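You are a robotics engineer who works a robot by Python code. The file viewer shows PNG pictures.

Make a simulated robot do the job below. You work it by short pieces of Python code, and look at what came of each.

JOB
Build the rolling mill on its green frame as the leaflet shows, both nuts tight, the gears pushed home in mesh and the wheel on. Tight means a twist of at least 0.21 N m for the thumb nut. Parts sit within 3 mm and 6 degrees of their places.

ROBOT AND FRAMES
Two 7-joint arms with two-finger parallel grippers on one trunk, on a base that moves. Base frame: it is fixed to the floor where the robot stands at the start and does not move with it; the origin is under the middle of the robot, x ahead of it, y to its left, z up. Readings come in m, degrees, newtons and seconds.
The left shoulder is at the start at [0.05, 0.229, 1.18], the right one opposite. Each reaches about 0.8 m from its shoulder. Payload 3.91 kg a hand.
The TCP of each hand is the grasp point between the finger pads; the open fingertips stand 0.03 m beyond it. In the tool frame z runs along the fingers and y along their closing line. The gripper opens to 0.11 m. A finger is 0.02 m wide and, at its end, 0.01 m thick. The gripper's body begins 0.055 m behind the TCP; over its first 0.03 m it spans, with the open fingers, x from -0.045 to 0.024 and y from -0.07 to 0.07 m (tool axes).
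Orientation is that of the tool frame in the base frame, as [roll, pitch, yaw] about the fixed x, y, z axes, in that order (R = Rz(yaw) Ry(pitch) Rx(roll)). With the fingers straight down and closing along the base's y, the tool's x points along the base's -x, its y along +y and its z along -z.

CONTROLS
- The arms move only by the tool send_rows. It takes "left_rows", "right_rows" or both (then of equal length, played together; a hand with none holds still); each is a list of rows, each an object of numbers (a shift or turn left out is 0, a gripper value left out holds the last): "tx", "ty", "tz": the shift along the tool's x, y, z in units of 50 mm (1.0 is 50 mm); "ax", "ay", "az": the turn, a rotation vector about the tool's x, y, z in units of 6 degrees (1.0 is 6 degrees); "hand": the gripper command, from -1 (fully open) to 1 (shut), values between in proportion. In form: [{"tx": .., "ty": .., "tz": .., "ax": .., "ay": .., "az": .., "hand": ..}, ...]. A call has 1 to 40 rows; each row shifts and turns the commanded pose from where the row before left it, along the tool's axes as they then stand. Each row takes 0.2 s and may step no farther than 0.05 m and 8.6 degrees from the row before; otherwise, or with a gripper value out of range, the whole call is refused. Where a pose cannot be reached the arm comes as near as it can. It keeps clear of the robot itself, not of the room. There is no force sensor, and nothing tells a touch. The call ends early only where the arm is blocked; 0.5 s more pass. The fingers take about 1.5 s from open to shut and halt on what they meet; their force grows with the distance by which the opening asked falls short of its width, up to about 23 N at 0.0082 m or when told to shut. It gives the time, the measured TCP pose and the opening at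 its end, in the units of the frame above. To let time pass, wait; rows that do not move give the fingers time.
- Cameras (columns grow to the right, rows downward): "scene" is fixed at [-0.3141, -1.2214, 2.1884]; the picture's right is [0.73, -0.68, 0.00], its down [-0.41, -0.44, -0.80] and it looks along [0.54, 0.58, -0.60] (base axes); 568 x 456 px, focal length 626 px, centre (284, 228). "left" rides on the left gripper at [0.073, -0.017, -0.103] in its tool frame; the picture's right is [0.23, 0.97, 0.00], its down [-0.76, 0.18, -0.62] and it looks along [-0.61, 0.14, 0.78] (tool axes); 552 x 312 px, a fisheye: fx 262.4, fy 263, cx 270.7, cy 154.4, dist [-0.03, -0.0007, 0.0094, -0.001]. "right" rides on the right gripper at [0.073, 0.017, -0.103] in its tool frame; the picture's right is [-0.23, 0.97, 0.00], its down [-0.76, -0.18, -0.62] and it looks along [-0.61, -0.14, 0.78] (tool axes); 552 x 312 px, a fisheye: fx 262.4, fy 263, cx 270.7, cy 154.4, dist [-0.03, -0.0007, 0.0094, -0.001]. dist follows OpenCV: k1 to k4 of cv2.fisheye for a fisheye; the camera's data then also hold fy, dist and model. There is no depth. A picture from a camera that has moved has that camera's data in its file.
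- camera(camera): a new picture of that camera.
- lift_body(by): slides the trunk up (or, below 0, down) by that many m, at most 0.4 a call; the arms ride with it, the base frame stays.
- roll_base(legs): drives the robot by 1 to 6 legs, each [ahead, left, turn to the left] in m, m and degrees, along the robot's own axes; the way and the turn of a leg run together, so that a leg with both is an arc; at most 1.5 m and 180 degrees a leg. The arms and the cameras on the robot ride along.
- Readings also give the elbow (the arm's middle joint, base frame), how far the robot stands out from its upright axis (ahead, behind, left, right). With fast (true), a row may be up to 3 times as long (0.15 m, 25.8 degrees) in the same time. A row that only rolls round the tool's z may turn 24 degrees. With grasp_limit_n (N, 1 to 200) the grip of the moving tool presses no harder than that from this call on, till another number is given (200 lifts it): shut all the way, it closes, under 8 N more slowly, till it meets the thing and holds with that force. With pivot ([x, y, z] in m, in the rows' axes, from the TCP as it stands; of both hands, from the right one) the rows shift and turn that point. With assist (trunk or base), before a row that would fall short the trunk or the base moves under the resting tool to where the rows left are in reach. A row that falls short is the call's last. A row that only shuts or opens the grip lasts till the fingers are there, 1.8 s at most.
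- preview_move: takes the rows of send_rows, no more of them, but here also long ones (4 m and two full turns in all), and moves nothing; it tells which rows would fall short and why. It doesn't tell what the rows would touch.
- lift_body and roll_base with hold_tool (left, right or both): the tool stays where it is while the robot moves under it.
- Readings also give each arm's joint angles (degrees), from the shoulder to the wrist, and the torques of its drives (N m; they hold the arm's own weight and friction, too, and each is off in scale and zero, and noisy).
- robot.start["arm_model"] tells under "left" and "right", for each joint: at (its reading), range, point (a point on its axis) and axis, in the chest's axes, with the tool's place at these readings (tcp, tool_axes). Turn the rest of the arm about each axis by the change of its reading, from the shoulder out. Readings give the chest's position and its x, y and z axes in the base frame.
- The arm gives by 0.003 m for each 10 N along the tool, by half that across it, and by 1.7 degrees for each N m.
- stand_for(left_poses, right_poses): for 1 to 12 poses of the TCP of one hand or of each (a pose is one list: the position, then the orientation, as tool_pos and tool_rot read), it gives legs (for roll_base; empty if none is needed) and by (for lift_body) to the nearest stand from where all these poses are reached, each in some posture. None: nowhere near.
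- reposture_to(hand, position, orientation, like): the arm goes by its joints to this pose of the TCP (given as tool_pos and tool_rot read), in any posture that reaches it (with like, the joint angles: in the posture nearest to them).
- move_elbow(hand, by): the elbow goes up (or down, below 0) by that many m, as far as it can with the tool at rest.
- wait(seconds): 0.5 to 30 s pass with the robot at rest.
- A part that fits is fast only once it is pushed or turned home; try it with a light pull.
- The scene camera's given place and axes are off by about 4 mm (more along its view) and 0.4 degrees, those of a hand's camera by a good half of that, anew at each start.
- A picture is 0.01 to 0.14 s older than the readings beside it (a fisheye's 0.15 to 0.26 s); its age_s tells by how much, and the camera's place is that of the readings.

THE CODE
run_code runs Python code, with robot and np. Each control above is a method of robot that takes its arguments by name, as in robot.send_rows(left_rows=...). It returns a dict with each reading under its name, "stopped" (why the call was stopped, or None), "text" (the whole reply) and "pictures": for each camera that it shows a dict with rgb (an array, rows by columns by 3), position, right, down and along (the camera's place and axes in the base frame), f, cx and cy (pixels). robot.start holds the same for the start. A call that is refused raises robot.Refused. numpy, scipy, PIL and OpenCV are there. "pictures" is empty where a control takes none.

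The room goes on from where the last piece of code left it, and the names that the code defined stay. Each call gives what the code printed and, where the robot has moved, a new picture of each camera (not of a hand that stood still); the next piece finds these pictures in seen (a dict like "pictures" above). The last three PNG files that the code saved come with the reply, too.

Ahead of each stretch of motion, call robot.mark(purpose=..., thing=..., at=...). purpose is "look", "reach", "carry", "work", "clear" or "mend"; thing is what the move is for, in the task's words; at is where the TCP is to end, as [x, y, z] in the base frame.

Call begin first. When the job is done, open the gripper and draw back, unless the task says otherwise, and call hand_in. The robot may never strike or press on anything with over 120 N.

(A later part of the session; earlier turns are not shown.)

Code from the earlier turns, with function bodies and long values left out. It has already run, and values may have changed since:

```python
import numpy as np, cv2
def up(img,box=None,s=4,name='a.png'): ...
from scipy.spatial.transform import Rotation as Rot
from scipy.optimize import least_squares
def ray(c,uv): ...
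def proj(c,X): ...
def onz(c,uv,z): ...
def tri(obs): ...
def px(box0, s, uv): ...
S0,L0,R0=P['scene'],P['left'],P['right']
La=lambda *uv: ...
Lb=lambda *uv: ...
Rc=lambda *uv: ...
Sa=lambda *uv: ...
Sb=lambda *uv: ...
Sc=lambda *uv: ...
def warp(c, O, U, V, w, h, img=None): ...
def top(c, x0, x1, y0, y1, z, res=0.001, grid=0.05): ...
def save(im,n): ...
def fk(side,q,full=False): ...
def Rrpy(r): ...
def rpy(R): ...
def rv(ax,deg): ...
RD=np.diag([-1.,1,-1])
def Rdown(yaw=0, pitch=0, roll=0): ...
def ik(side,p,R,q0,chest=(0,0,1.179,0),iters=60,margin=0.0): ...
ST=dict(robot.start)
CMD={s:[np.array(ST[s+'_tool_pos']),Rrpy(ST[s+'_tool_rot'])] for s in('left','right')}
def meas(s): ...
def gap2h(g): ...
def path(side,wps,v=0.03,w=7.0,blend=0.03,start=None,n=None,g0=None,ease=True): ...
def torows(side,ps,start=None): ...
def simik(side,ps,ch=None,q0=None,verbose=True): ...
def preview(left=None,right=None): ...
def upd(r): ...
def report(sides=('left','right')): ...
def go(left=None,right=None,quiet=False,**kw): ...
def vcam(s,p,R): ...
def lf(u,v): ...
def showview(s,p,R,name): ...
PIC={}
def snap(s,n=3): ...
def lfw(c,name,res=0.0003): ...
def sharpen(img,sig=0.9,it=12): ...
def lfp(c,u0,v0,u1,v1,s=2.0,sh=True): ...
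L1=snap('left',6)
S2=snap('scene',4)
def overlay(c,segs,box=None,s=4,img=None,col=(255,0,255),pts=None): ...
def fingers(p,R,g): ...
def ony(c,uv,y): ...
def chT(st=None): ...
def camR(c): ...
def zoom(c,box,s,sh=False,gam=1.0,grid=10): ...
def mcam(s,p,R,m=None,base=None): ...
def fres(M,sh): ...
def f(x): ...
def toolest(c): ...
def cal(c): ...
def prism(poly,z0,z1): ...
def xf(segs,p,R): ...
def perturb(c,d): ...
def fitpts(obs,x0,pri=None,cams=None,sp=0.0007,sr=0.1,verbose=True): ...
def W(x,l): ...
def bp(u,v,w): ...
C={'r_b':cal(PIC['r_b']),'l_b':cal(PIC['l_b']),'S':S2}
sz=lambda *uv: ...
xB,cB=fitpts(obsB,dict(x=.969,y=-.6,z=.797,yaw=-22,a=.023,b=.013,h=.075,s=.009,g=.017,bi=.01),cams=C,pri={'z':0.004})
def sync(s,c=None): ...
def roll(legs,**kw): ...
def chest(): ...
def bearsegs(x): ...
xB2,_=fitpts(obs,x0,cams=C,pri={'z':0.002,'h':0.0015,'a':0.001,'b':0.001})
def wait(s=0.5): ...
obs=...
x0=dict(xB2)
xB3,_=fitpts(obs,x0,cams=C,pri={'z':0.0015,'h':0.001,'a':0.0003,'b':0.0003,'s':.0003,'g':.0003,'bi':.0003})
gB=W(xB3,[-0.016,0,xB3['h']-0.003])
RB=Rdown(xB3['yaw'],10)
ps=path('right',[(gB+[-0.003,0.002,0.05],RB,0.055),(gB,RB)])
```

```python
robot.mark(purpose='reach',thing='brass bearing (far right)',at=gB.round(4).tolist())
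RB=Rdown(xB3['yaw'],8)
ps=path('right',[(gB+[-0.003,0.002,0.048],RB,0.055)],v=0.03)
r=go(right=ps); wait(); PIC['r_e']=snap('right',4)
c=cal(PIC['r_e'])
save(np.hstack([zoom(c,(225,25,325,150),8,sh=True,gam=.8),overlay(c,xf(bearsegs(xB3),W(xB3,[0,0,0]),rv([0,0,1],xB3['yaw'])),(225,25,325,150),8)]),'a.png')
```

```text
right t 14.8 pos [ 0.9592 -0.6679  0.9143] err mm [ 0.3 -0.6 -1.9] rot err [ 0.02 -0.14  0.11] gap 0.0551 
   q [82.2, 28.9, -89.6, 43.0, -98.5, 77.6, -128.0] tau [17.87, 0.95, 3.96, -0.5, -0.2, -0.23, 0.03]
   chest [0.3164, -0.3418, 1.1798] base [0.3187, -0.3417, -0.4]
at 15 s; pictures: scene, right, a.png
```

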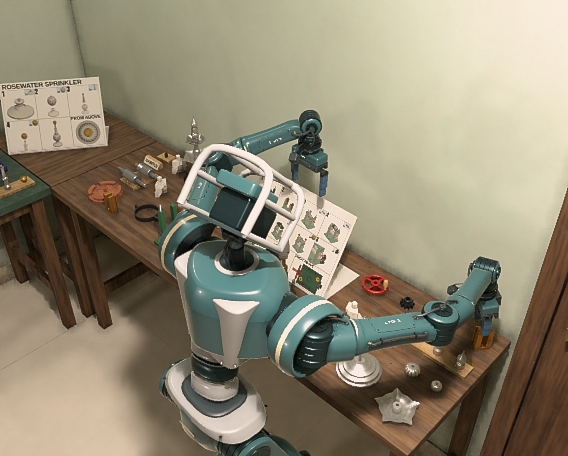

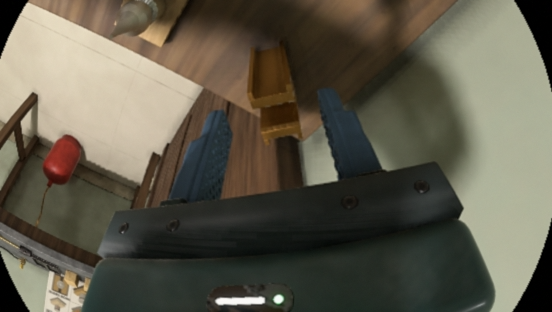

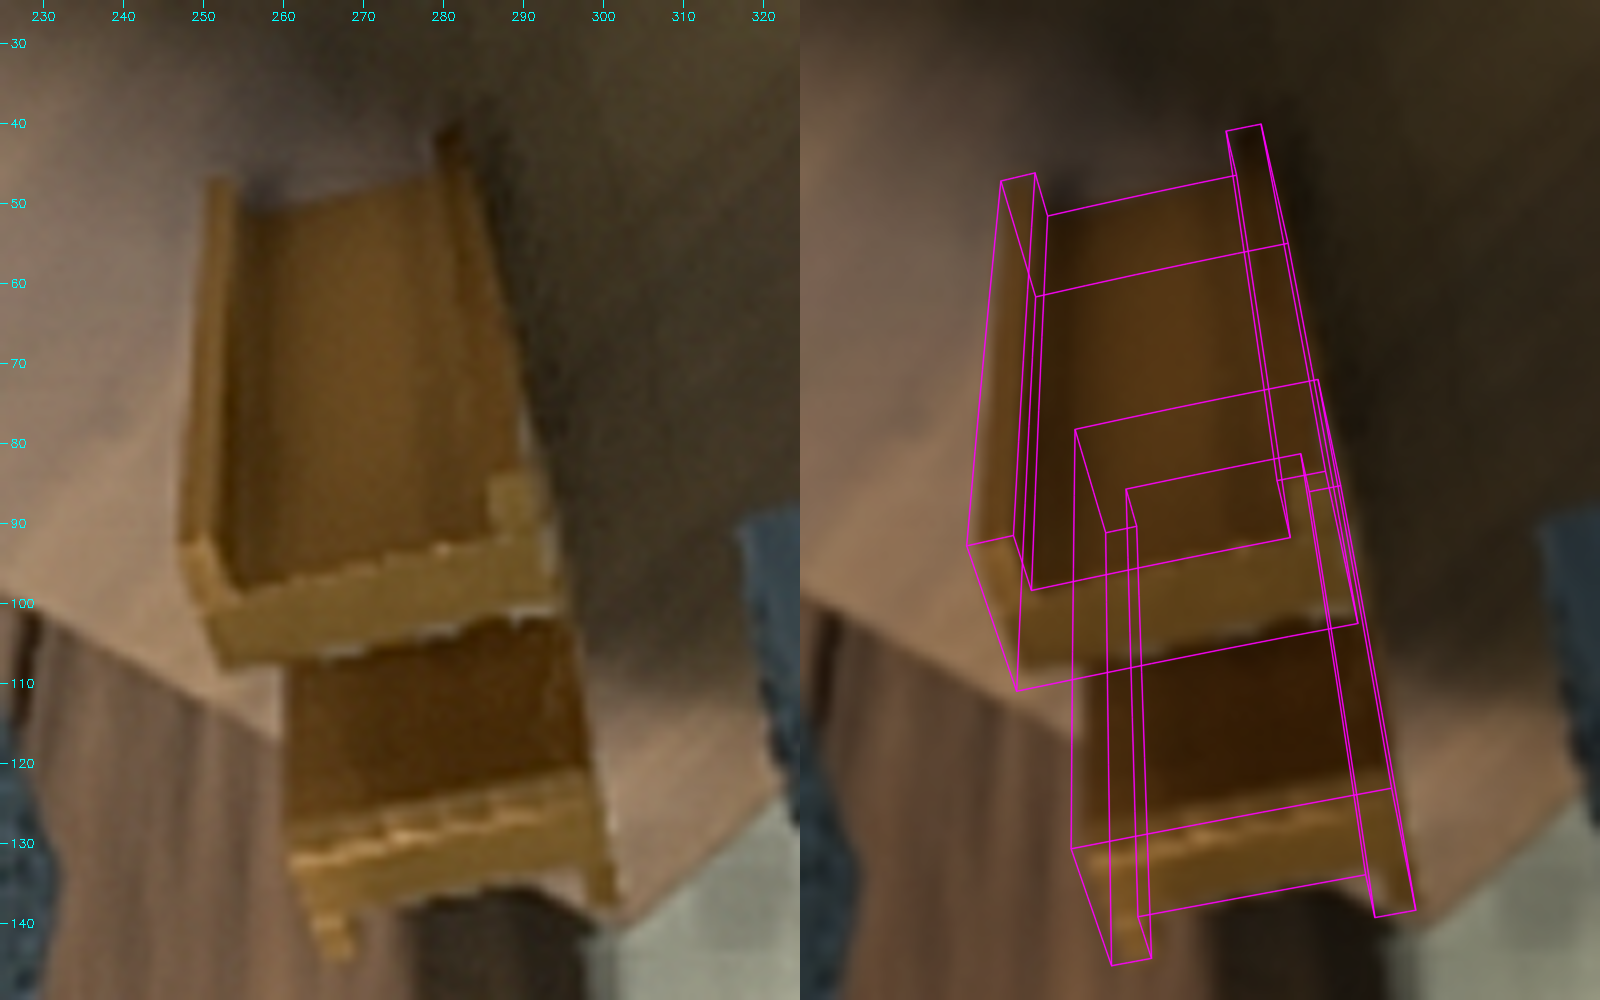

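```python
C['r_e']=cal(PIC['r_e'])
obs=[('r_e',bp(-1,-1,0),(250.3,47)),('r_e',bp(-1,1,0),(282.3,40.2)),('r_e',bp(-1,-1,1),(246.7,92.7)),('r_e',bp(-1,1,1),(291.5,83.3)),('r_e',bp(1,-1,1),(264.5,145)),('r_e',bp(1,1,1),(302.3,137.7)),
('r_e',bp(-2,-2,1),(255,99)),('r_e',bp(-2,2,1),(286.3,91.6)),('r_e',bp(2,-2,1),(267.8,138.8)),('r_e',bp(2,2,1),(297,133.6)),('r_e',bp(-2,-2,0),(255.5,51.3)),('r_e',bp(-2,2,0),(279,46.5))]
xB4,_=fitpts(obs,dict(xB3),cams=C,pri={'z':0.0015,'h':0.0015,'s':.0003})
sync('right',PIC['r_e'])
gB=W(xB4,[-0.016,0,xB4['h']-0.003]); RB=Rdown(xB4['yaw'],8)
ps=path('right',[(gB,RB,0.045)],v=0.02)
r=go(right=ps); PIC['r_f0']=snap('right')
def grip(s,gap=None,**kw):
    h=1.0 if gap is None else gap2h(gap)
    return go(**{s:[(CMD[s][0],CMD[s][1],h)]},**kw)
r=grip('right'); PIC['r_f1']=snap('right')
print(r['text'])
```

```text
{'x': '0.9751±0.0011', 'y': '-0.6782±0.0011', 'z': '0.7986±0.0014', 'yaw': '-36.6102±0.3617', 'a': '0.0232±0.0003', 'b': '0.0139±0.0002', 'h': '0.0728±0.0007', 's': '0.0088±0.0003', 'g': '0.0179±0.0003', 'bi': '0.0102±0.0002'}
res [0.1, 0.3, 0.5, -0.5, -0.4, 0.4, -0.9, 0.2, 0.3, -0.1, 0.3, 0.3, -0.8, -0.9, 0.6, 0.2, 0.2, 0.1, -1.3, -0.2, 1.1, 0.3, 1.0, -0.3]
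   r_e [-0. -0. -0.] [ 0.04 -0.04 -0.  ]
right t 16.5 pos [ 0.9614 -0.668   0.8707] err mm [-0.9  0.6  2.3] rot err [ 0.08 -0.06 -0.18] gap 0.0451 
   q [77.9, 25.4, -89.7, 35.8, -98.6, 72.9, -131.2] tau [18.75, 0.95, 3.56, 0.23, -0.12, -0.23, 0.05]
   chest [0.3164, -0.3418, 1.1798] base [0.3187, -0.3418, -0.4]
right t 17.3 pos [ 0.9615 -0.6678  0.8708] err mm [-0.8  0.8  2.4] rot err [ 0.08 -0.06 -0.18] gap 0.028 
   q [77.9, 25.4, -89.7, 35.8, -98.6, 72.9, -131.2] tau [18.14, 1.66, 3.72, -0.41, -0.15, -0.13, 0.04]
   chest [0.3164, -0.3417, 1.1798] base [0.3187, -0.3417, -0.4]
t: 17.3
left_tool_pos: [0.8363, -0.0777, 1.1614]
left_tool_rot: [-179.9, 0.0, 180.0]
left_finger_gap: 0.1098
left_joint angles: [103.6, 41.8, -79.6, 77.5, -83.9, 111.1, -142.1]
left_joint torques: [19.5, 0.17, 8.11, -0.07, 0.08, 0.12, 0.05]
left_elbow: [0.6057, 0.0777, 1.2401]
right_tool_pos: [0.9615, -0.6678, 0.8708]
right_tool_rot: [179.9, 8.0, 143.2]
right_finger_gap: 0.028
right_joint angles: [77.9, 25.4, -89.7, 35.8, -98.6, 72.9, -131.2]
right_joint torques: [18.14, 1.66, 3.72, -0.41, -0.15, -0.13, 0.04]
right_elbow: [0.6467, -0.6864, 1.1186]
right joints allow a turn about the tool's z of: [300.0, -40.0]
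trunk travel left (down, up): [-0.4, 0.103]
robot x, y, heading: [0.3187, -0.3417, -0.4]
stands out: [0.692, 0.295, 0.487, 0.397]
chest position: [0.3164, -0.3417, 1.1798]
chest axes: [[1.0, -0.003, 0.0], [0.003, 1.0, 0.0], [0.0, 0.0, 1.0]]
at 17 s; pictures: scene, right
```

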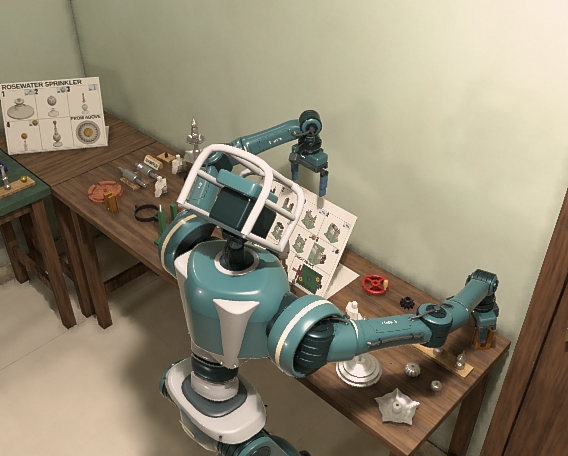

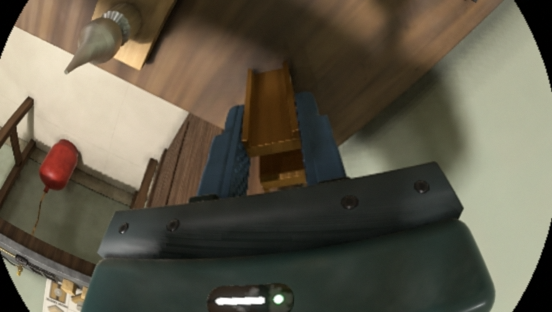

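```python
L0c=dict(L0); L0c.update(side='left',tool=(np.array(robot.start['left_tool_pos']),Rrpy(robot.start['left_tool_rot'])))
R0c=dict(R0); R0c.update(side='right',tool=(np.array(robot.start['right_tool_pos']),Rrpy(robot.start['right_tool_rot'])))
C['L1']=cal(L1); C['R0']=cal(R0c); C['S']=S2
# scene camera correction from several landmarks comes with the frame fit
def fp(kind,*a):
    if kind=='plate': return lambda x:W(x,[a[0]*x['pa'],a[1]*x['pb'],x['pt']])
    if kind=='post': # su,sv: which post; cu,cv: corner
        return lambda x:W(x,[a[0]*x['U']+a[2]*x['pu'],a[1]*x['V']+a[3]*x['pv'],x['H']])
    if kind=='stud': return lambda x:W(x,[a[0]*x['U'],-a[0]*x['V'],x['Hs']])
lb=lambda *uv:px((220,0),4,uv); rc=lambda *uv:px((60,30),3,uv); s2=lambda *uv:px((90,110),7,uv)
obsF=[('L1',fp('plate',-1,-1),lb(123,123)),('L1',fp('plate',-1,1),lb(451,184)),('L1',fp('plate',1,-1),lb(87,362)),
('R0',fp('plate',-1,-1),rc(1179,124),1),('R0',fp('plate',-1,1),rc(1311,105),1),('R0',fp('plate',1,-1),rc(1174,265),1),
('L1',fp('post',-1,-1,-1,-1),lb(121,275)),('L1',fp('post',-1,-1,-1,1),lb(173,280)),('L1',fp('post',-1,-1,1,1),lb(169,320)),('L1',fp('post',-1,-1,1,-1),lb(115,316)),
('L1',fp('post',1,1,-1,-1),lb(388,461)),('L1',fp('post',1,1,-1,1),lb(438,464)),('L1',fp('post',1,1,1,1),lb(431,499)),('L1',fp('post',1,1,1,-1),lb(382,496)),
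('L1',fp('stud',-1),lb(467,386)),('L1',fp('stud',1),lb(118,473)),('R0',fp('stud',1),rc(1302,345),1),
('R0',fp('post',-1,-1,0,0),rc(1298,251),1),('R0',fp('post',1,1,0,0),rc(1376,291),1),
('S',fp('plate',-1,1),s2(447,918)),('S',fp('plate',-1,-1),s2(628,1043)),('S',fp('stud',-1),s2(491,665)),('S',fp('stud',1),s2(710,708)),('S',fp('post',-1,-1,0,0),s2(630,798)),('S',fp('post',1,1,0,0),s2(580,663))]
xF,cF=fitpts(obsF,dict(x=.596,y=.312,z=.7985,yaw=3,pa=.059,pb=.074,pt=.01,U=.027,V=.054,pu=.009,pv=.009,H=.125,Hs=.15),cams=C,pri={'z':.0001,'pt':.004})
sb=lambda *uv:px((0,90),7,uv)
for uv in[(790,865),(830,853),(745,825)]: print(onz(cF['S'],sb(*uv),0.7985).round(4))
save(zoom(L1,(425,70,485,120),14,sh=True,gam=.8),'a.png')
```

```text
{'x': '0.5954±0.0013', 'y': '0.3147±0.0011', 'z': '0.7985±0.0001', 'yaw': '3.6769±0.2701', 'pa': '0.0591±0.0007', 'pb': '0.0732±0.0007', 'pt': '0.0096±0.0023', 'U': '0.0265±0.0004', 'V': '0.0530±0.0004', 'pu': '0.0073±0.0004', 'pv': '0.0091±0.0003', 'H': '0.1343±0.0020', 'Hs': '0.1608±0.0020'}
res [0.5, -0.0, 0.6, 0.2, 1.0, 0.7, -0.1, 1.0, 0.5, 0.5, -1.8, 0.0, -0.4, -0.6, 0.7, 0.6, -0.5, 0.6, -0.3, -0.9, 1.5, -0.9, 0.0, 1.3, -1.6, 0.6, -0.3, -1.4, -0.4, -0.5, -0.1, -0.1, 0.7, -0.3, -0.1, 0.4, 0.7, -0.2, 0.2, 0.2, 0.4, 0.8, -0.8, -0.2, 0.2, -0.7, 0.0, -0.3, -0.1, 0.2]
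   L1 [-0.2 -0.  -0.2] [ 0.04  0.03 -0.01]
   R0 [0.2 0.  0.2] [ 0.02 -0.05 -0.03]
   S [-0.4  0.3  0.7] [ 0.12 -0.04  0.17]
[0.5174 0.6456 0.7985]
[0.5392 0.6407 0.7985]
[0.5187 0.6958 0.7985]
at 17 s; pictures: a.png
```

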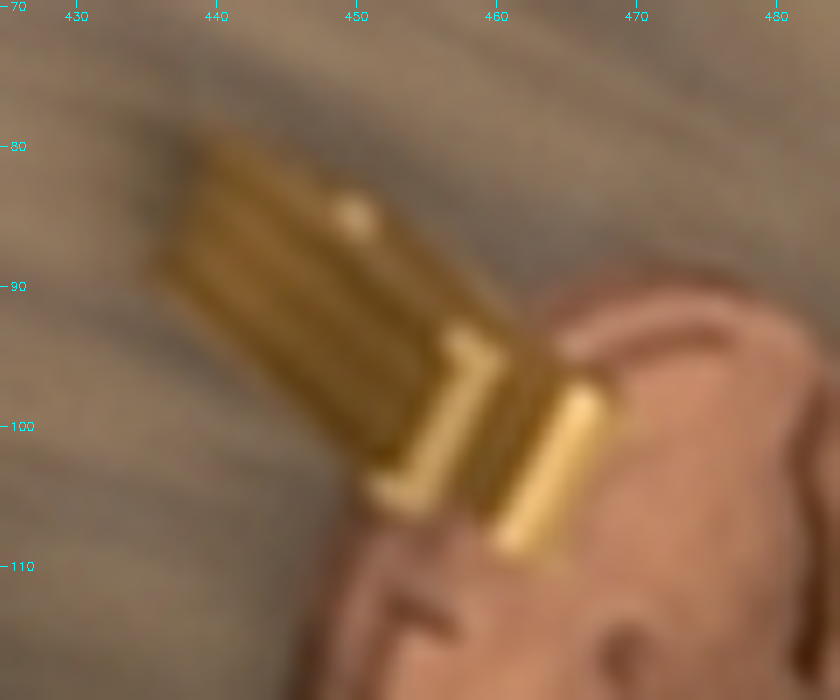

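```python
C['Sb']=dict(cF['S']); 
obs=[('L1',bp(-1,-1,0),(435.3,88.8)),('L1',bp(-1,1,0),(439,78.5),1),('L1',bp(-1,-1,1),(450.3,104.8)),('L1',bp(-1,1,1),(456.8,92.3)),('L1',bp(3,-1,1),(460,108.8),1),('L1',bp(3,1,1),(466,96.5),1),
('Sb',bp(-1,1,0),sb(785,866),1),('Sb',bp(-1,-1,0),sb(832,853),1),('Sb',bp(1,1,1),sb(722,727),1),('Sb',bp(1,-1,1),sb(772,708),1)]
x0=dict(xB4); x0.update(x=.53,y=.668,yaw=80)
SH={k:0.0002 for k in('a','b','h','s','g','bi')}; SH['z']=0.001
xA,_=fitpts(obs,x0,cams=C,pri=SH)
FY=xF['yaw']
carR=np.array([0.665,-0.435,1.125]); carL=np.array([0.65,-0.07,1.10])
psR=path('right',[(CMD['right'][0]+[0,0,0.10],None),([0.84,-0.58,1.10],Rdown(-20,12)),(carR,Rdown(FY,12))],v=0.04,blend=0.05)
psL=path('left',[(carL,Rdown(70,8),0.06)],v=0.04,n=len(psR))
qR=simik('right',psR); qL=simik('left',psL); preview(left=psL,right=psR)
ch=(0.22,0.35,1.179,0)
for nm,s,q,p,R in[('slotR hi','right',qR,W(xF,[-.016,-.053,.215]),Rdown(FY,8)),('slotR','right',qR,W(xF,[-.016,-.053,.12]),Rdown(FY,8)),('A','left',qL,W(xA,[-.016,0,.07]),Rdown(xA['yaw'],0)),('slotL','left',qL,W(xF,[-.016,.053,.215]),Rdown(FY,0)),('roll2','left',qL,[.77,.8,.84],Rdown(90,0)),('rollF','left',qL,W(xF,[0,0,.1]),Rdown(90,0))]:
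    q,e,er=ik(s,p,R,q,ch,200); print(nm,q.round(0),round(e,4),round(er,1))
```

```text
{'x': '0.5277±0.0016', 'y': '0.6631±0.0022', 'z': '0.7985±0.0010', 'yaw': '91.6126±2.2300', 'a': '0.0232±0.0002', 'b': '0.0140±0.0002', 'h': '0.0727±0.0002', 's': '0.0088±0.0002', 'g': '0.0179±0.0002', 'bi': '0.0102±0.0002'}
res [-2.3, -0.3, -0.1, -0.8, 1.1, -0.3, 0.1, 0.8, 0.5, -0.1, 0.4, 0.8, 0.7, 0.8, 0.3, -0.3, -0.2, -0.1, -0.8, -0.3]
   L1 [-0.   0.   0.1] [ 0. -0. -0.]
   Sb [ 0.  -0.1  0. ] [-0.02 -0.02  0.  ]
right ik end [105.  35. -78. 124. -80.  99. -93.] worst 0.0 0.0 min margin 15.4
left ik end [104.  67. -81. 130. -78. 108. -46.] worst 0.0 0.0 min margin 4.1
every row is in reach
slotR hi [ 93.  35. -88. 125. -94.  91. -94.] 0.0 0.0
slotR [  83.   35.  -97.  123. -109.   83.  -93.] 0.0 0.0
A [  75.   77. -101.  130. -110.   73.  -31.] 0.0 0.0
slotL [ 91.  20. -87. 112. -87.  93. -84.] 0.0 0.0
roll2 [ 75.  48. -93.  52. -89.  73. -87.] 0.0 0.0
rollF [  81.   10.  -97.   98. -100.   83.   -0.] 0.0 0.0
at 17 s; pictures: scene
```

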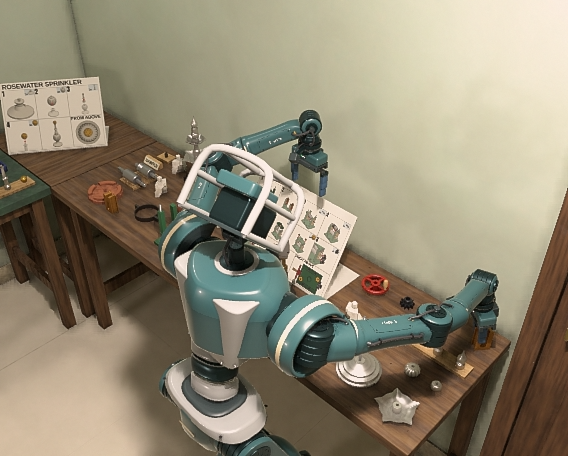

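```python
robot.mark(purpose='carry',thing='brass bearing to the right slot of the frame',at=W(xF,[-.016,-.053,.12]).round(4).tolist())
carR=np.array([0.685,-0.435,1.12]); carL=np.array([0.65,-0.06,1.085])
psR=path('right',[(CMD['right'][0]+[0,0,0.10],None),([0.85,-0.58,1.10],Rdown(-20,10)),(carR,Rdown(FY,8))],v=0.04,blend=0.05)
psL=path('left',[([0.70,-0.065,1.13],Rdown(55,2)),(carL,Rdown(88,3),0.055)],v=0.04,n=len(psR))
qR=simik('right',psR); qL=simik('left',psL); pv=preview(left=psL,right=psR)
r=go(left=psL,right=psR)
PIC['r_g']=snap('right'); PIC['l_g']=snap('left')
if not r['stopped'] and abs(ST['right_finger_gap']-0.028)<0.002:
    r=roll([[-0.115,0.69,0]]); wait()
    PIC['r_h']=snap('right',4); PIC['l_h']=snap('left',4); PIC['s_h']=snap('scene')
    report()
```

```text
right ik end [103.  34. -79. 118. -79. 100. -98.] worst 0.0 0.0 min margin 14.8
left ik end [102.  71. -83. 128. -77. 105. -33.] worst 0.0 0.0 min margin 4.0
every row is in reach
left t 20.7 pos [ 0.6518 -0.062   1.0858] err mm [ 1.8 -2.   0.8] rot err [ 0.19 -0.31 -0.12] gap 0.0551 
   q [110.1, 70.7, -91.8, 128.7, -75.9, 101.7, -33.1] tau [10.97, -1.18, 7.74, -1.66, 0.1, 0.07, 0.13]
right t 20.7 pos [ 0.6862 -0.435   1.1215] err mm [1.2 0.  1.5] rot err [-0.11  0.09 -0.19] gap 0.028 
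   q [102.7, 33.8, -77.9, 118.3, -79.3, 100.6, -97.7] tau [13.05, 0.71, 7.02, -2.94, -0.22, -0.18, 0.0]
   chest [0.3166, -0.3416, 1.1803] base [0.3187, -0.3417, -0.4]
stopped None chest [0.203, 0.3454, 1.18] [ 0.02  0.02 -0.26]
left t 27.7 pos [0.5378 0.6264 1.0849] err mm [-0.1  1.1 -0.3] rot err [-0.01  0.03 -0.04] gap 0.0551 
   q [110.1, 70.7, -91.8, 128.6, -75.8, 101.7, -33.1] tau [11.05, -1.05, 7.38, -1.03, -0.01, 0.17, 0.06]
right t 27.7 pos [0.5731 0.2515 1.1216] err mm [-0.8 -0.2  0.2] rot err [-0.   -0.04 -0.03] gap 0.0278 
   q [102.7, 33.9, -77.9, 118.2, -79.3, 100.6, -97.7] tau [13.65, -0.01, 6.53, -2.87, -0.32, -0.11, 0.0]
   chest [0.2029, 0.3459, 1.18] base [0.207, 0.3463, -0.2]
at 28 s; pictures: scene, right, left
```

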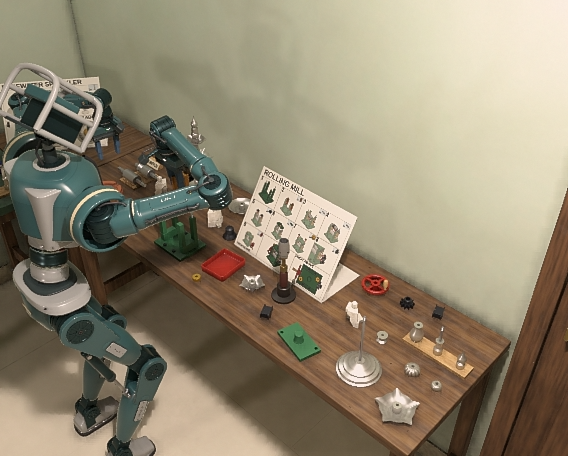

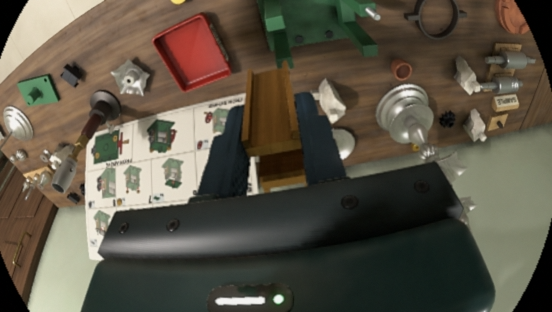

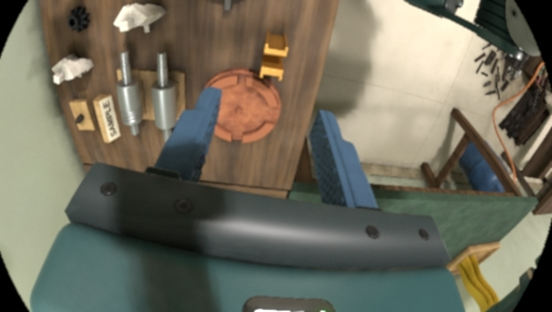

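```python
save(np.hstack([zoom(PIC['r_h'],(230,0,330,100),9,sh=True,gam=.8),zoom(PIC['r_h'],(230,100,330,200),9,sh=True,gam=.7)]),'a.png')
def boxs(c,h):
    return prism([(c[0]-h[0],c[1]-h[1]),(c[0]+h[0],c[1]-h[1]),(c[0]+h[0],c[1]+h[1]),(c[0]-h[0],c[1]+h[1])],c[2]-h[2],c[2]+h[2])
def circ(c,r,ax=2,n=24):
    t=np.linspace(0,2*np.pi,n+1); o=np.zeros((n+1,3)); i,j=[(1,2),(2,0),(0,1)][ax]; o[:,i]=r*np.cos(t); o[:,j]=r*np.sin(t); return o+np.array(c)
def framesegs(x):
    o=boxs([0,0,x['pt']/2],[x['pa'],x['pb'],x['pt']/2])
    for su in(1,-1):
        for sv in(1,-1): o+=boxs([su*x['U'],sv*x['V'],(x['H']+x['pt'])/2],[x['pu'],x['pv'],(x['H']-x['pt'])/2])
        o+=[circ([su*x['U'],-su*x['V'],x['Hs']],0.003,n=10),circ([su*x['U'],-su*x['V'],x['H']],0.003,n=10)]
    return xf(o,W(x,[0,0,0]),rv([0,0,1],x['yaw']))
c=cal(PIC['r_h']); C['r_h']=c
save(np.vstack([zoom(c,(245,0,395,75),11,sh=True,gam=.8),overlay(c,framesegs(xF),(245,0,395,75),11)]),'b.png')
save(zoom(PIC['l_h'],(40,0,310,150),7,sh=True),'c.png')
```

```text
at 28 s; pictures: a.png, b.png, c.png
```

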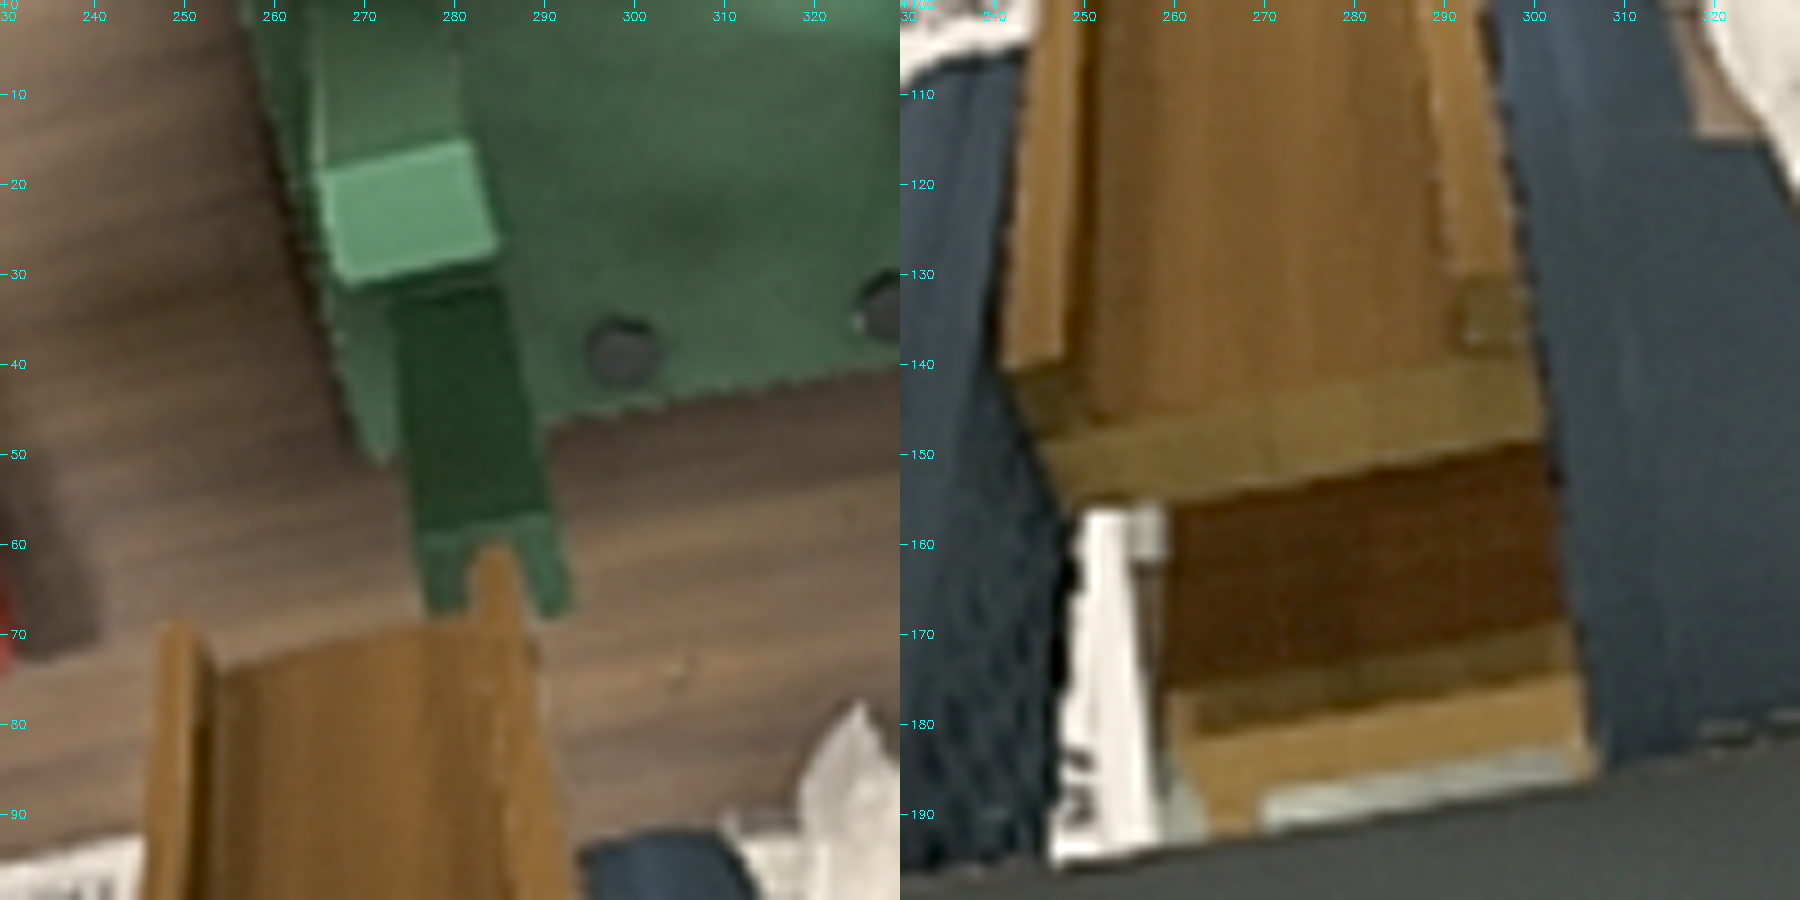

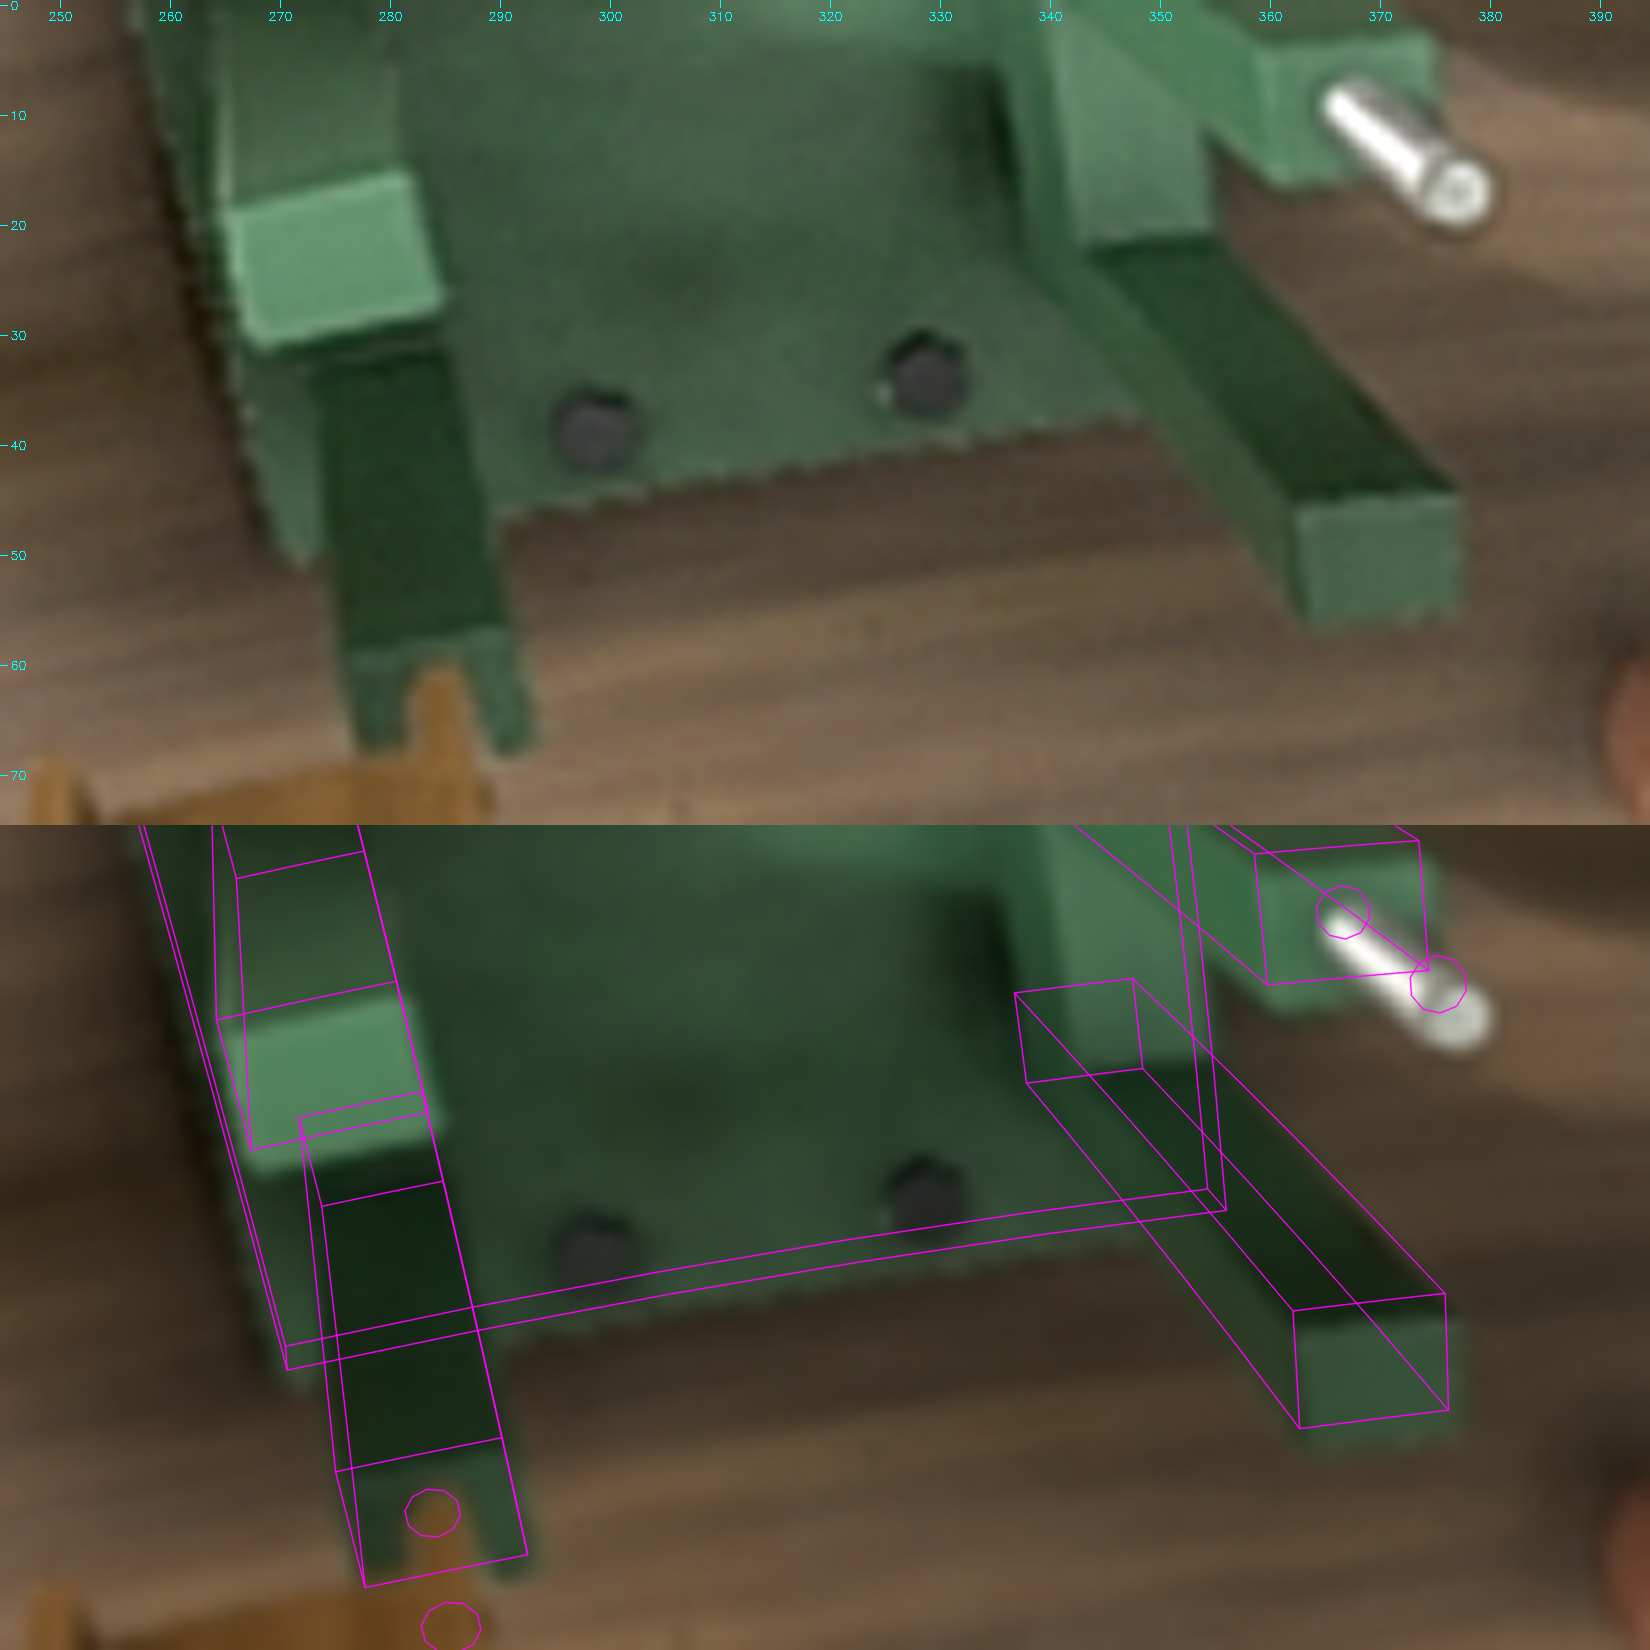

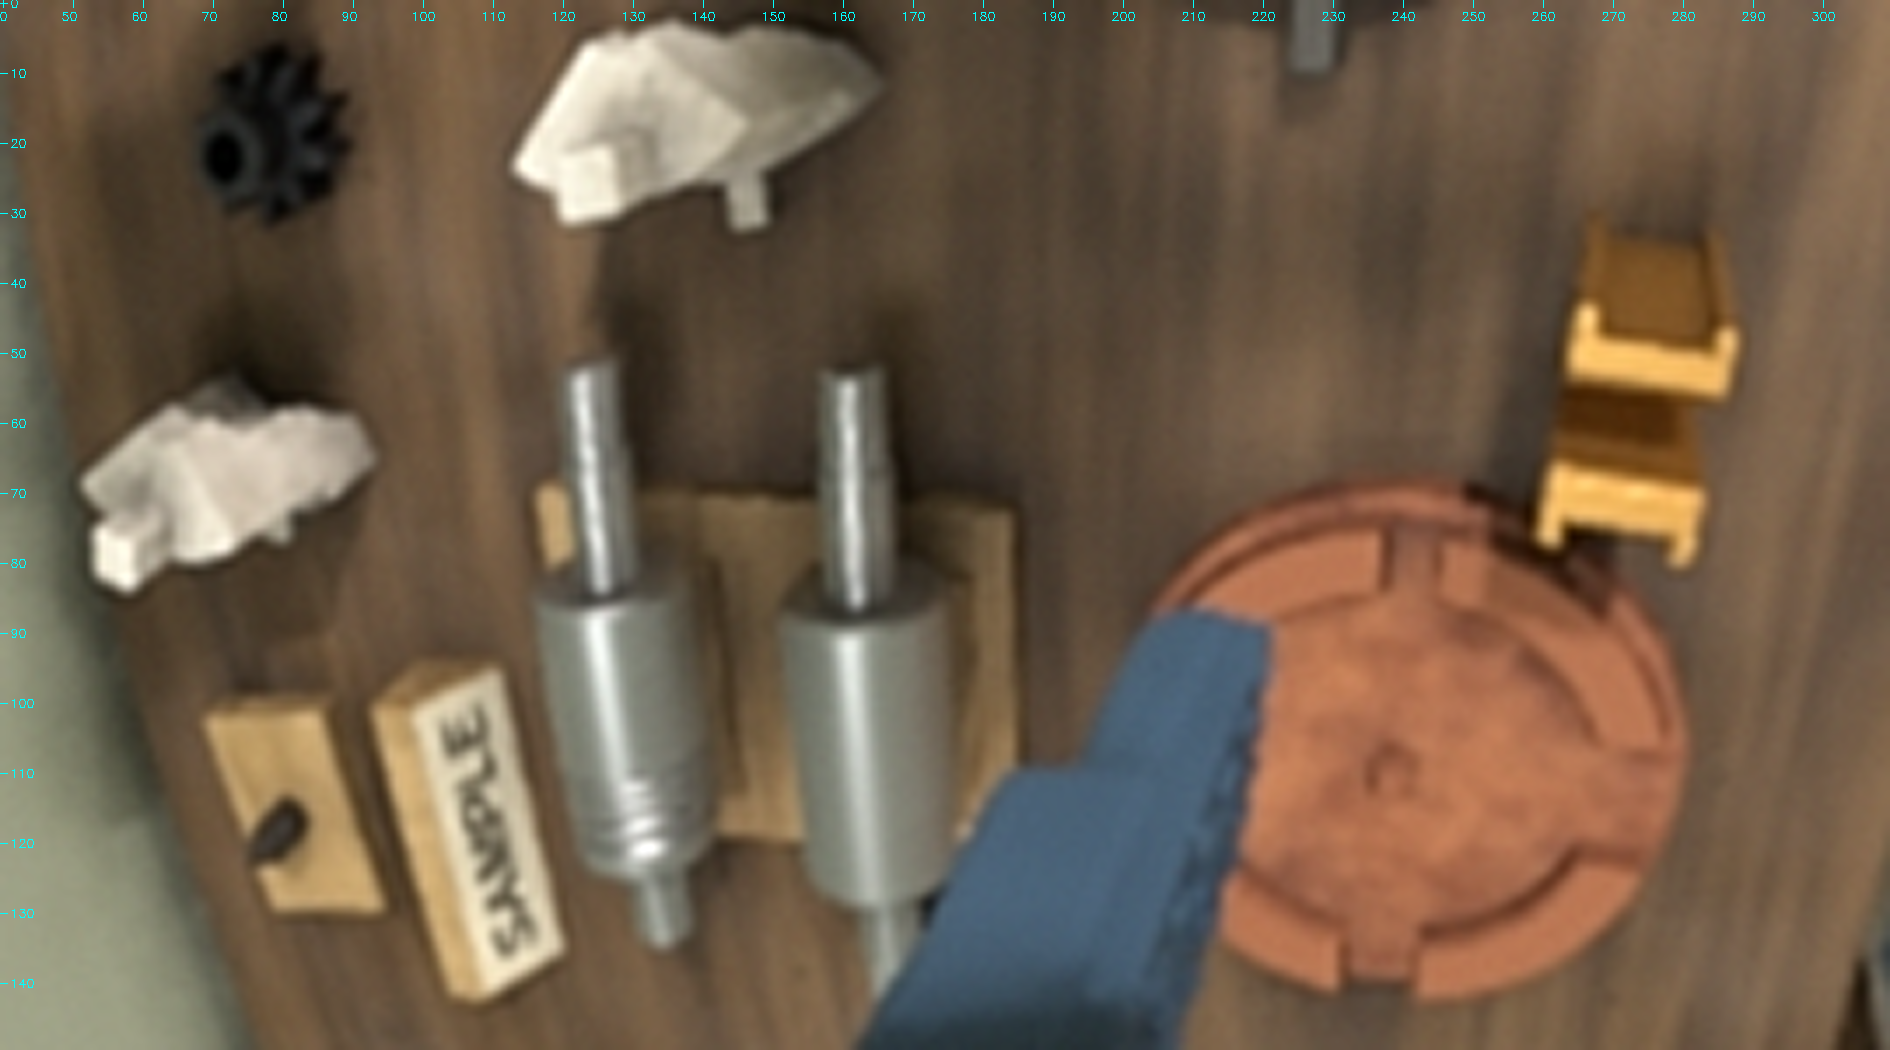

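```python
def fitpts(obs,x0,pri=None,cams=None,sp=0.0007,sr=0.1,verbose=True,loose=()):
    ks=list(x0); ck=sorted({o[0] for o in obs}); n=len(ks); pri=pri or {}
    def f(z):
        x=dict(zip(ks,z[:n])); cs={k:perturb(cams[k],z[n+6*i:n+6*i+6]) for i,k in enumerate(ck)}
        res=[(proj(cs[o[0]],o[1](x))-np.array(o[2]))/(o[3] if len(o)>3 else 0.6) for o in obs]
        for i,k in enumerate(ck):
            if cams[k].get('model')!='fisheye': sg=[0.003]*3+[np.radians(.25)]*3
            elif k in loose: sg=[0.004,0.004,0.001,np.radians(.12),np.radians(.12),np.radians(.3)]
            else: sg=[sp]*3+[np.radians(sr)]*3
            res.append(z[n+6*i:n+6*i+6]/np.array(sg))
        res.append(np.array([(x[k]-x0[k])/s for k,s in pri.items()]))
        return np.concatenate(res)
    z0=np.r_[[x0[k] for k in ks],np.zeros(6*len(ck))]
    r=least_squares(f,z0,x_scale='jac',loss='soft_l1',f_scale=2.0)
    sd=np.sqrt(np.diag(np.linalg.pinv(r.jac.T@r.jac)))
    x=dict(zip(ks,r.x[:n]))
    if verbose:
        print(', '.join('%s %.4f±%.4f'%(k,x[k],sd[i]) for i,k in enumerate(ks))); rr=r.fun[:2*len(obs)]
        print('res rms',np.sqrt((rr**2).mean()).round(2),'big',[(obs[i//2][0],obs[i//2][2],round(v,1)) for i,v in enumerate(rr) if abs(v)>2])
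        print('  ',[(k,(r.x[n+6*i:n+6*i+3]*1000).round(1).tolist(),np.degrees(r.x[n+6*i+3:n+6*i+6]).round(2).tolist()) for i,k in enumerate(ck)])
    return x,{k:perturb(cams[k],r.x[n+6*i:n+6*i+6]) for i,k in enumerate(ck)}
def sill(sv,su,cv): return lambda x:W(x,[su*(x['U']-x['pu']),sv*x['V']+cv*x['pv'],x['hs']])
obsF2=obsF+[('r_h',fp('post',-1,-1,-1,-1),(264.8,18.7)),('r_h',fp('post',-1,-1,-1,1),(281.7,14.9)),('r_h',fp('post',-1,-1,1,1),(285,27)),('r_h',fp('post',-1,-1,1,-1),(267.7,31.4)),
('r_h',fp('post',1,1,-1,-1),(362.3,46)),('r_h',fp('post',1,1,-1,1),(377.3,44.3)),('r_h',fp('post',1,1,1,1),(377.5,55)),('r_h',fp('post',1,1,1,-1),(363.3,56.6)),
('r_h',fp('post',-1,1,-1,-1),(358.8,4)),('r_h',fp('post',-1,1,-1,1),(374.8,2.6)),('r_h',fp('post',-1,1,1,-1),(360.5,16.7)),('r_h',fp('stud',-1),(377.2,17)),
('r_h',fp('post',1,-1,-1,-1),(275.3,59.3)),('r_h',fp('post',1,-1,-1,1),(290.8,56.2)),('r_h',fp('post',1,-1,1,1),(293.5,67.5)),('r_h',fp('plate',1,-1),(271,51.3),1),
('r_h',sill(1,1,-1),(342.8,22.5)),('r_h',sill(1,1,1),(355,20.8)),('r_h',sill(-1,1,-1),(272.7,33.5),1),('r_h',sill(-1,1,1),(285,31.3),1)]
x0=dict(xF); x0['hs']=0.045
xF2,cF=fitpts(obsF2,x0,cams=C,pri={'z':.0001,'pt':.004},loose=('L1','R0'))
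# bearing in hand (tool frame): local frame has origin at bottom centre, u ahead, v left, w up
def T0cam(s): return mcam(s,np.zeros(3),np.eye(3))
def inhand_R(x): return RD.T@Rot.from_euler('xyz',[x['rx'],x['ry'],x['rz']],degrees=True).as_matrix()
def WH(x,l): return np.array([x['tx'],x['ty'],x['tz']])+inhand_R(x)@np.array(l)
BS=dict(a=.0232,b=.014,h=.0727,s=.0088,g=.0179,bi=.0102)
def bh(u,v,w): return lambda x:WH(x,[np.sign(u)*BS[{1:'a',2:'g',3:'s'}[abs(u)]],np.sign(v)*BS[{1:'b',2:'bi'}[abs(v)]],w*BS['h']])
C['TR']=T0cam('right'); C['TL']=T0cam('left')
Rg=Rdown(0,8); t0=Rg.T@np.array([0.016,0,-0.0712]); print(t0)
obs=[('TR',bh(-1,-1,0),(247.3,68.8)),('TR',bh(-1,1,0),(286.3,59.5)),('TR',bh(-2,-2,0),(253.3,74.3)),('TR',bh(-2,2,0),(281.5,67.5)),('TR',bh(-1,-1,1),(240.7,140.5)),('TR',bh(-1,1,1),(298.5,130.2)),('TR',bh(-2,-2,1),(251.5,146.8),1),('TR',bh(-2,2,1),(292,139.7),1),('TR',bh(2,-2,1),(269.5,188)),('TR',bh(2,2,1),(303,182.5),1)]
xH,_=fitpts(obs,dict(tx=t0[0],ty=0,tz=t0[2],rx=0,ry=8,rz=0),cams=C,pri={'tz':.002,'rx':.5,'rz':.5,'ry':2},sp=1e-5,sr=1e-3)
def tool_for(xh,p,Ro):
    Rh=inhand_R(xh); R=Ro@Rh.T; return np.array(p)-R@np.array([xh['tx'],xh['ty'],xh['tz']]),R
pT,RT=tool_for(xH,W(xF2,[0,-xF2['V'],xF2['H']]),rv([0,0,1],xF2['yaw'])); print(pT,rpy(RT))
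```

```text
x 0.5975±0.0013, y 0.3153±0.0010, z 0.7985±0.0001, yaw 3.3525±0.1833, pa 0.0593±0.0007, pb 0.0732±0.0007, pt 0.0103±0.0028, U 0.0265±0.0003, V 0.0532±0.0005, pu 0.0076±0.0002, pv 0.0095±0.0002, H 0.1344±0.0023, Hs 0.1617±0.0023, hs 0.0433±0.0034
res rms 0.62 big []
   [('L1', [1.1, 0.7, 0.3], [0.09, -0.02, -0.2]), ('R0', [2.6, 1.2, 0.3], [0.03, -0.04, -0.08]), ('S', [-0.3, 0.3, 0.8], [0.16, -0.05, 0.12]), ('r_h', [-0.1, -0.1, -0.3], [-0.03, 0.03, 0.02])]
[-0.00593516  0.          0.07273386]
tx -0.0057±0.0004, ty -0.0004±0.0003, tz 0.0725±0.0007, rx -0.1152±0.2264, ry 8.6328±0.3049, rz 0.3928±0.3605
res rms 0.67 big []
   [('TR', [-0.0, -0.0, 0.0], [-0.0, -0.0, 0.0])]
[0.58405302 0.26148504 1.00374587] [ 179.82385301    8.63178244 -177.06222245]
at 28 s; pictures: none, as the robot has not moved
```

```python
C['l_h']=cal(PIC['l_h'])
obs=[('l_h',bp(-1,-1,0),(266.8,29.5),1),('l_h',bp(-1,1,0),(285.5,33),1),('l_h',bp(-1,-1,1),(264.5,43)),('l_h',bp(-1,1,1),(288.3,46.3)),('l_h',bp(1,-1,1),(258.8,77.8)),('l_h',bp(1,1,1),(281.5,81)),('l_h',bp(-2,-2,1),(267.8,47.5)),('l_h',bp(-2,2,1),(284.3,50)),('l_h',bp(2,-2,1),(263,74.3)),('l_h',bp(2,2,1),(278.5,76.3))]
xA2,_=fitpts(obs,dict(xA),cams=C,pri=SH)
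gA=W(xA2,[-0.016,0,0.069]); RA=Rdown(xA2['yaw'],3)
robot.mark(purpose='carry',thing='brass bearing into the right slot; left hand to the second bearing',at=(pT-[0,0,.09]).round(4).tolist())
sync('right',PIC['r_h']); sync('left',PIC['l_h'])
psL=path('left',[(gA+[0,0,0.05],RA,0.055)],v=0.03)
psR=path('right',[(pT+[0,0,0.06],RT),(pT+[0,0,0.009],RT)],n=len(psL),blend=0.02)
simik('right',psR);simik('left',psL)
r=go(left=psL,right=psR); wait()
PIC['r_i']=snap('right',5); PIC['l_i']=snap('left',4)
c=C['r_i']=cal(PIC['r_i'])
def heldsegs(c,xh,segs):
    p,R=c['T']; return xf(segs,p+R@np.array([xh['tx'],xh['ty'],xh['tz']]),R@inhand_R(xh))
save(np.vstack([zoom(c,(230,25,430,125),9,sh=True,gam=.8),overlay(c,framesegs(xF2),(230,25,430,125),9)]),'a.png')
c=C['l_i']=cal(PIC['l_i'])
save(np.hstack([zoom(c,(230,40,310,170),7,sh=True,gam=.8),overlay(c,xf(bearsegs(xA2),W(xA2,[0,0,0]),rv([0,0,1],xA2['yaw'])),(230,40,310,170),7)]),'b.png')
```

```text
x 0.5277±0.0010, y 0.6664±0.0011, z 0.7990±0.0010, yaw 91.7978±0.6870, a 0.0233±0.0002, b 0.0141±0.0002, h 0.0727±0.0002, s 0.0088±0.0002, g 0.0180±0.0002, bi 0.0102±0.0002
res rms 0.71 big []
   [('l_h', [-0.0, -0.0, -0.3], [-0.03, -0.0, -0.0])]
right ik end [ 92.  33. -88. 121. -96.  91. -96.] worst 0.0 0.0 min margin 15.0
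left ik end [  91.   76. -107.  131. -102.   80.  -32.] worst 0.0 0.0 min margin 11.8
left t 29.7 pos [0.5296 0.6521 0.9169] err mm [ 1.4  1.7 -1.1] rot err [0.1  0.1  0.11] gap 0.0551 
   q [87.6, 76.6, -103.6, 130.6, -102.6, 80.9, -32.4] tau [10.05, 1.87, 7.54, 1.66, -0.03, 0.11, -0.01]
right t 29.7 pos [0.5826 0.262  1.013 ] err mm [-1.5  0.5  0.3] rot err [ 0.11  0.34 -0.22] gap 0.0278 
   q [91.0, 33.6, -87.1, 121.2, -95.7, 91.5, -95.6] tau [15.07, 0.5, 7.17, -0.48, -0.3, 0.02, 0.03]
   chest [0.2029, 0.3459, 1.18] base [0.207, 0.3463, -0.2]
at 30 s; pictures: scene, right, left, a.png, b.png
```

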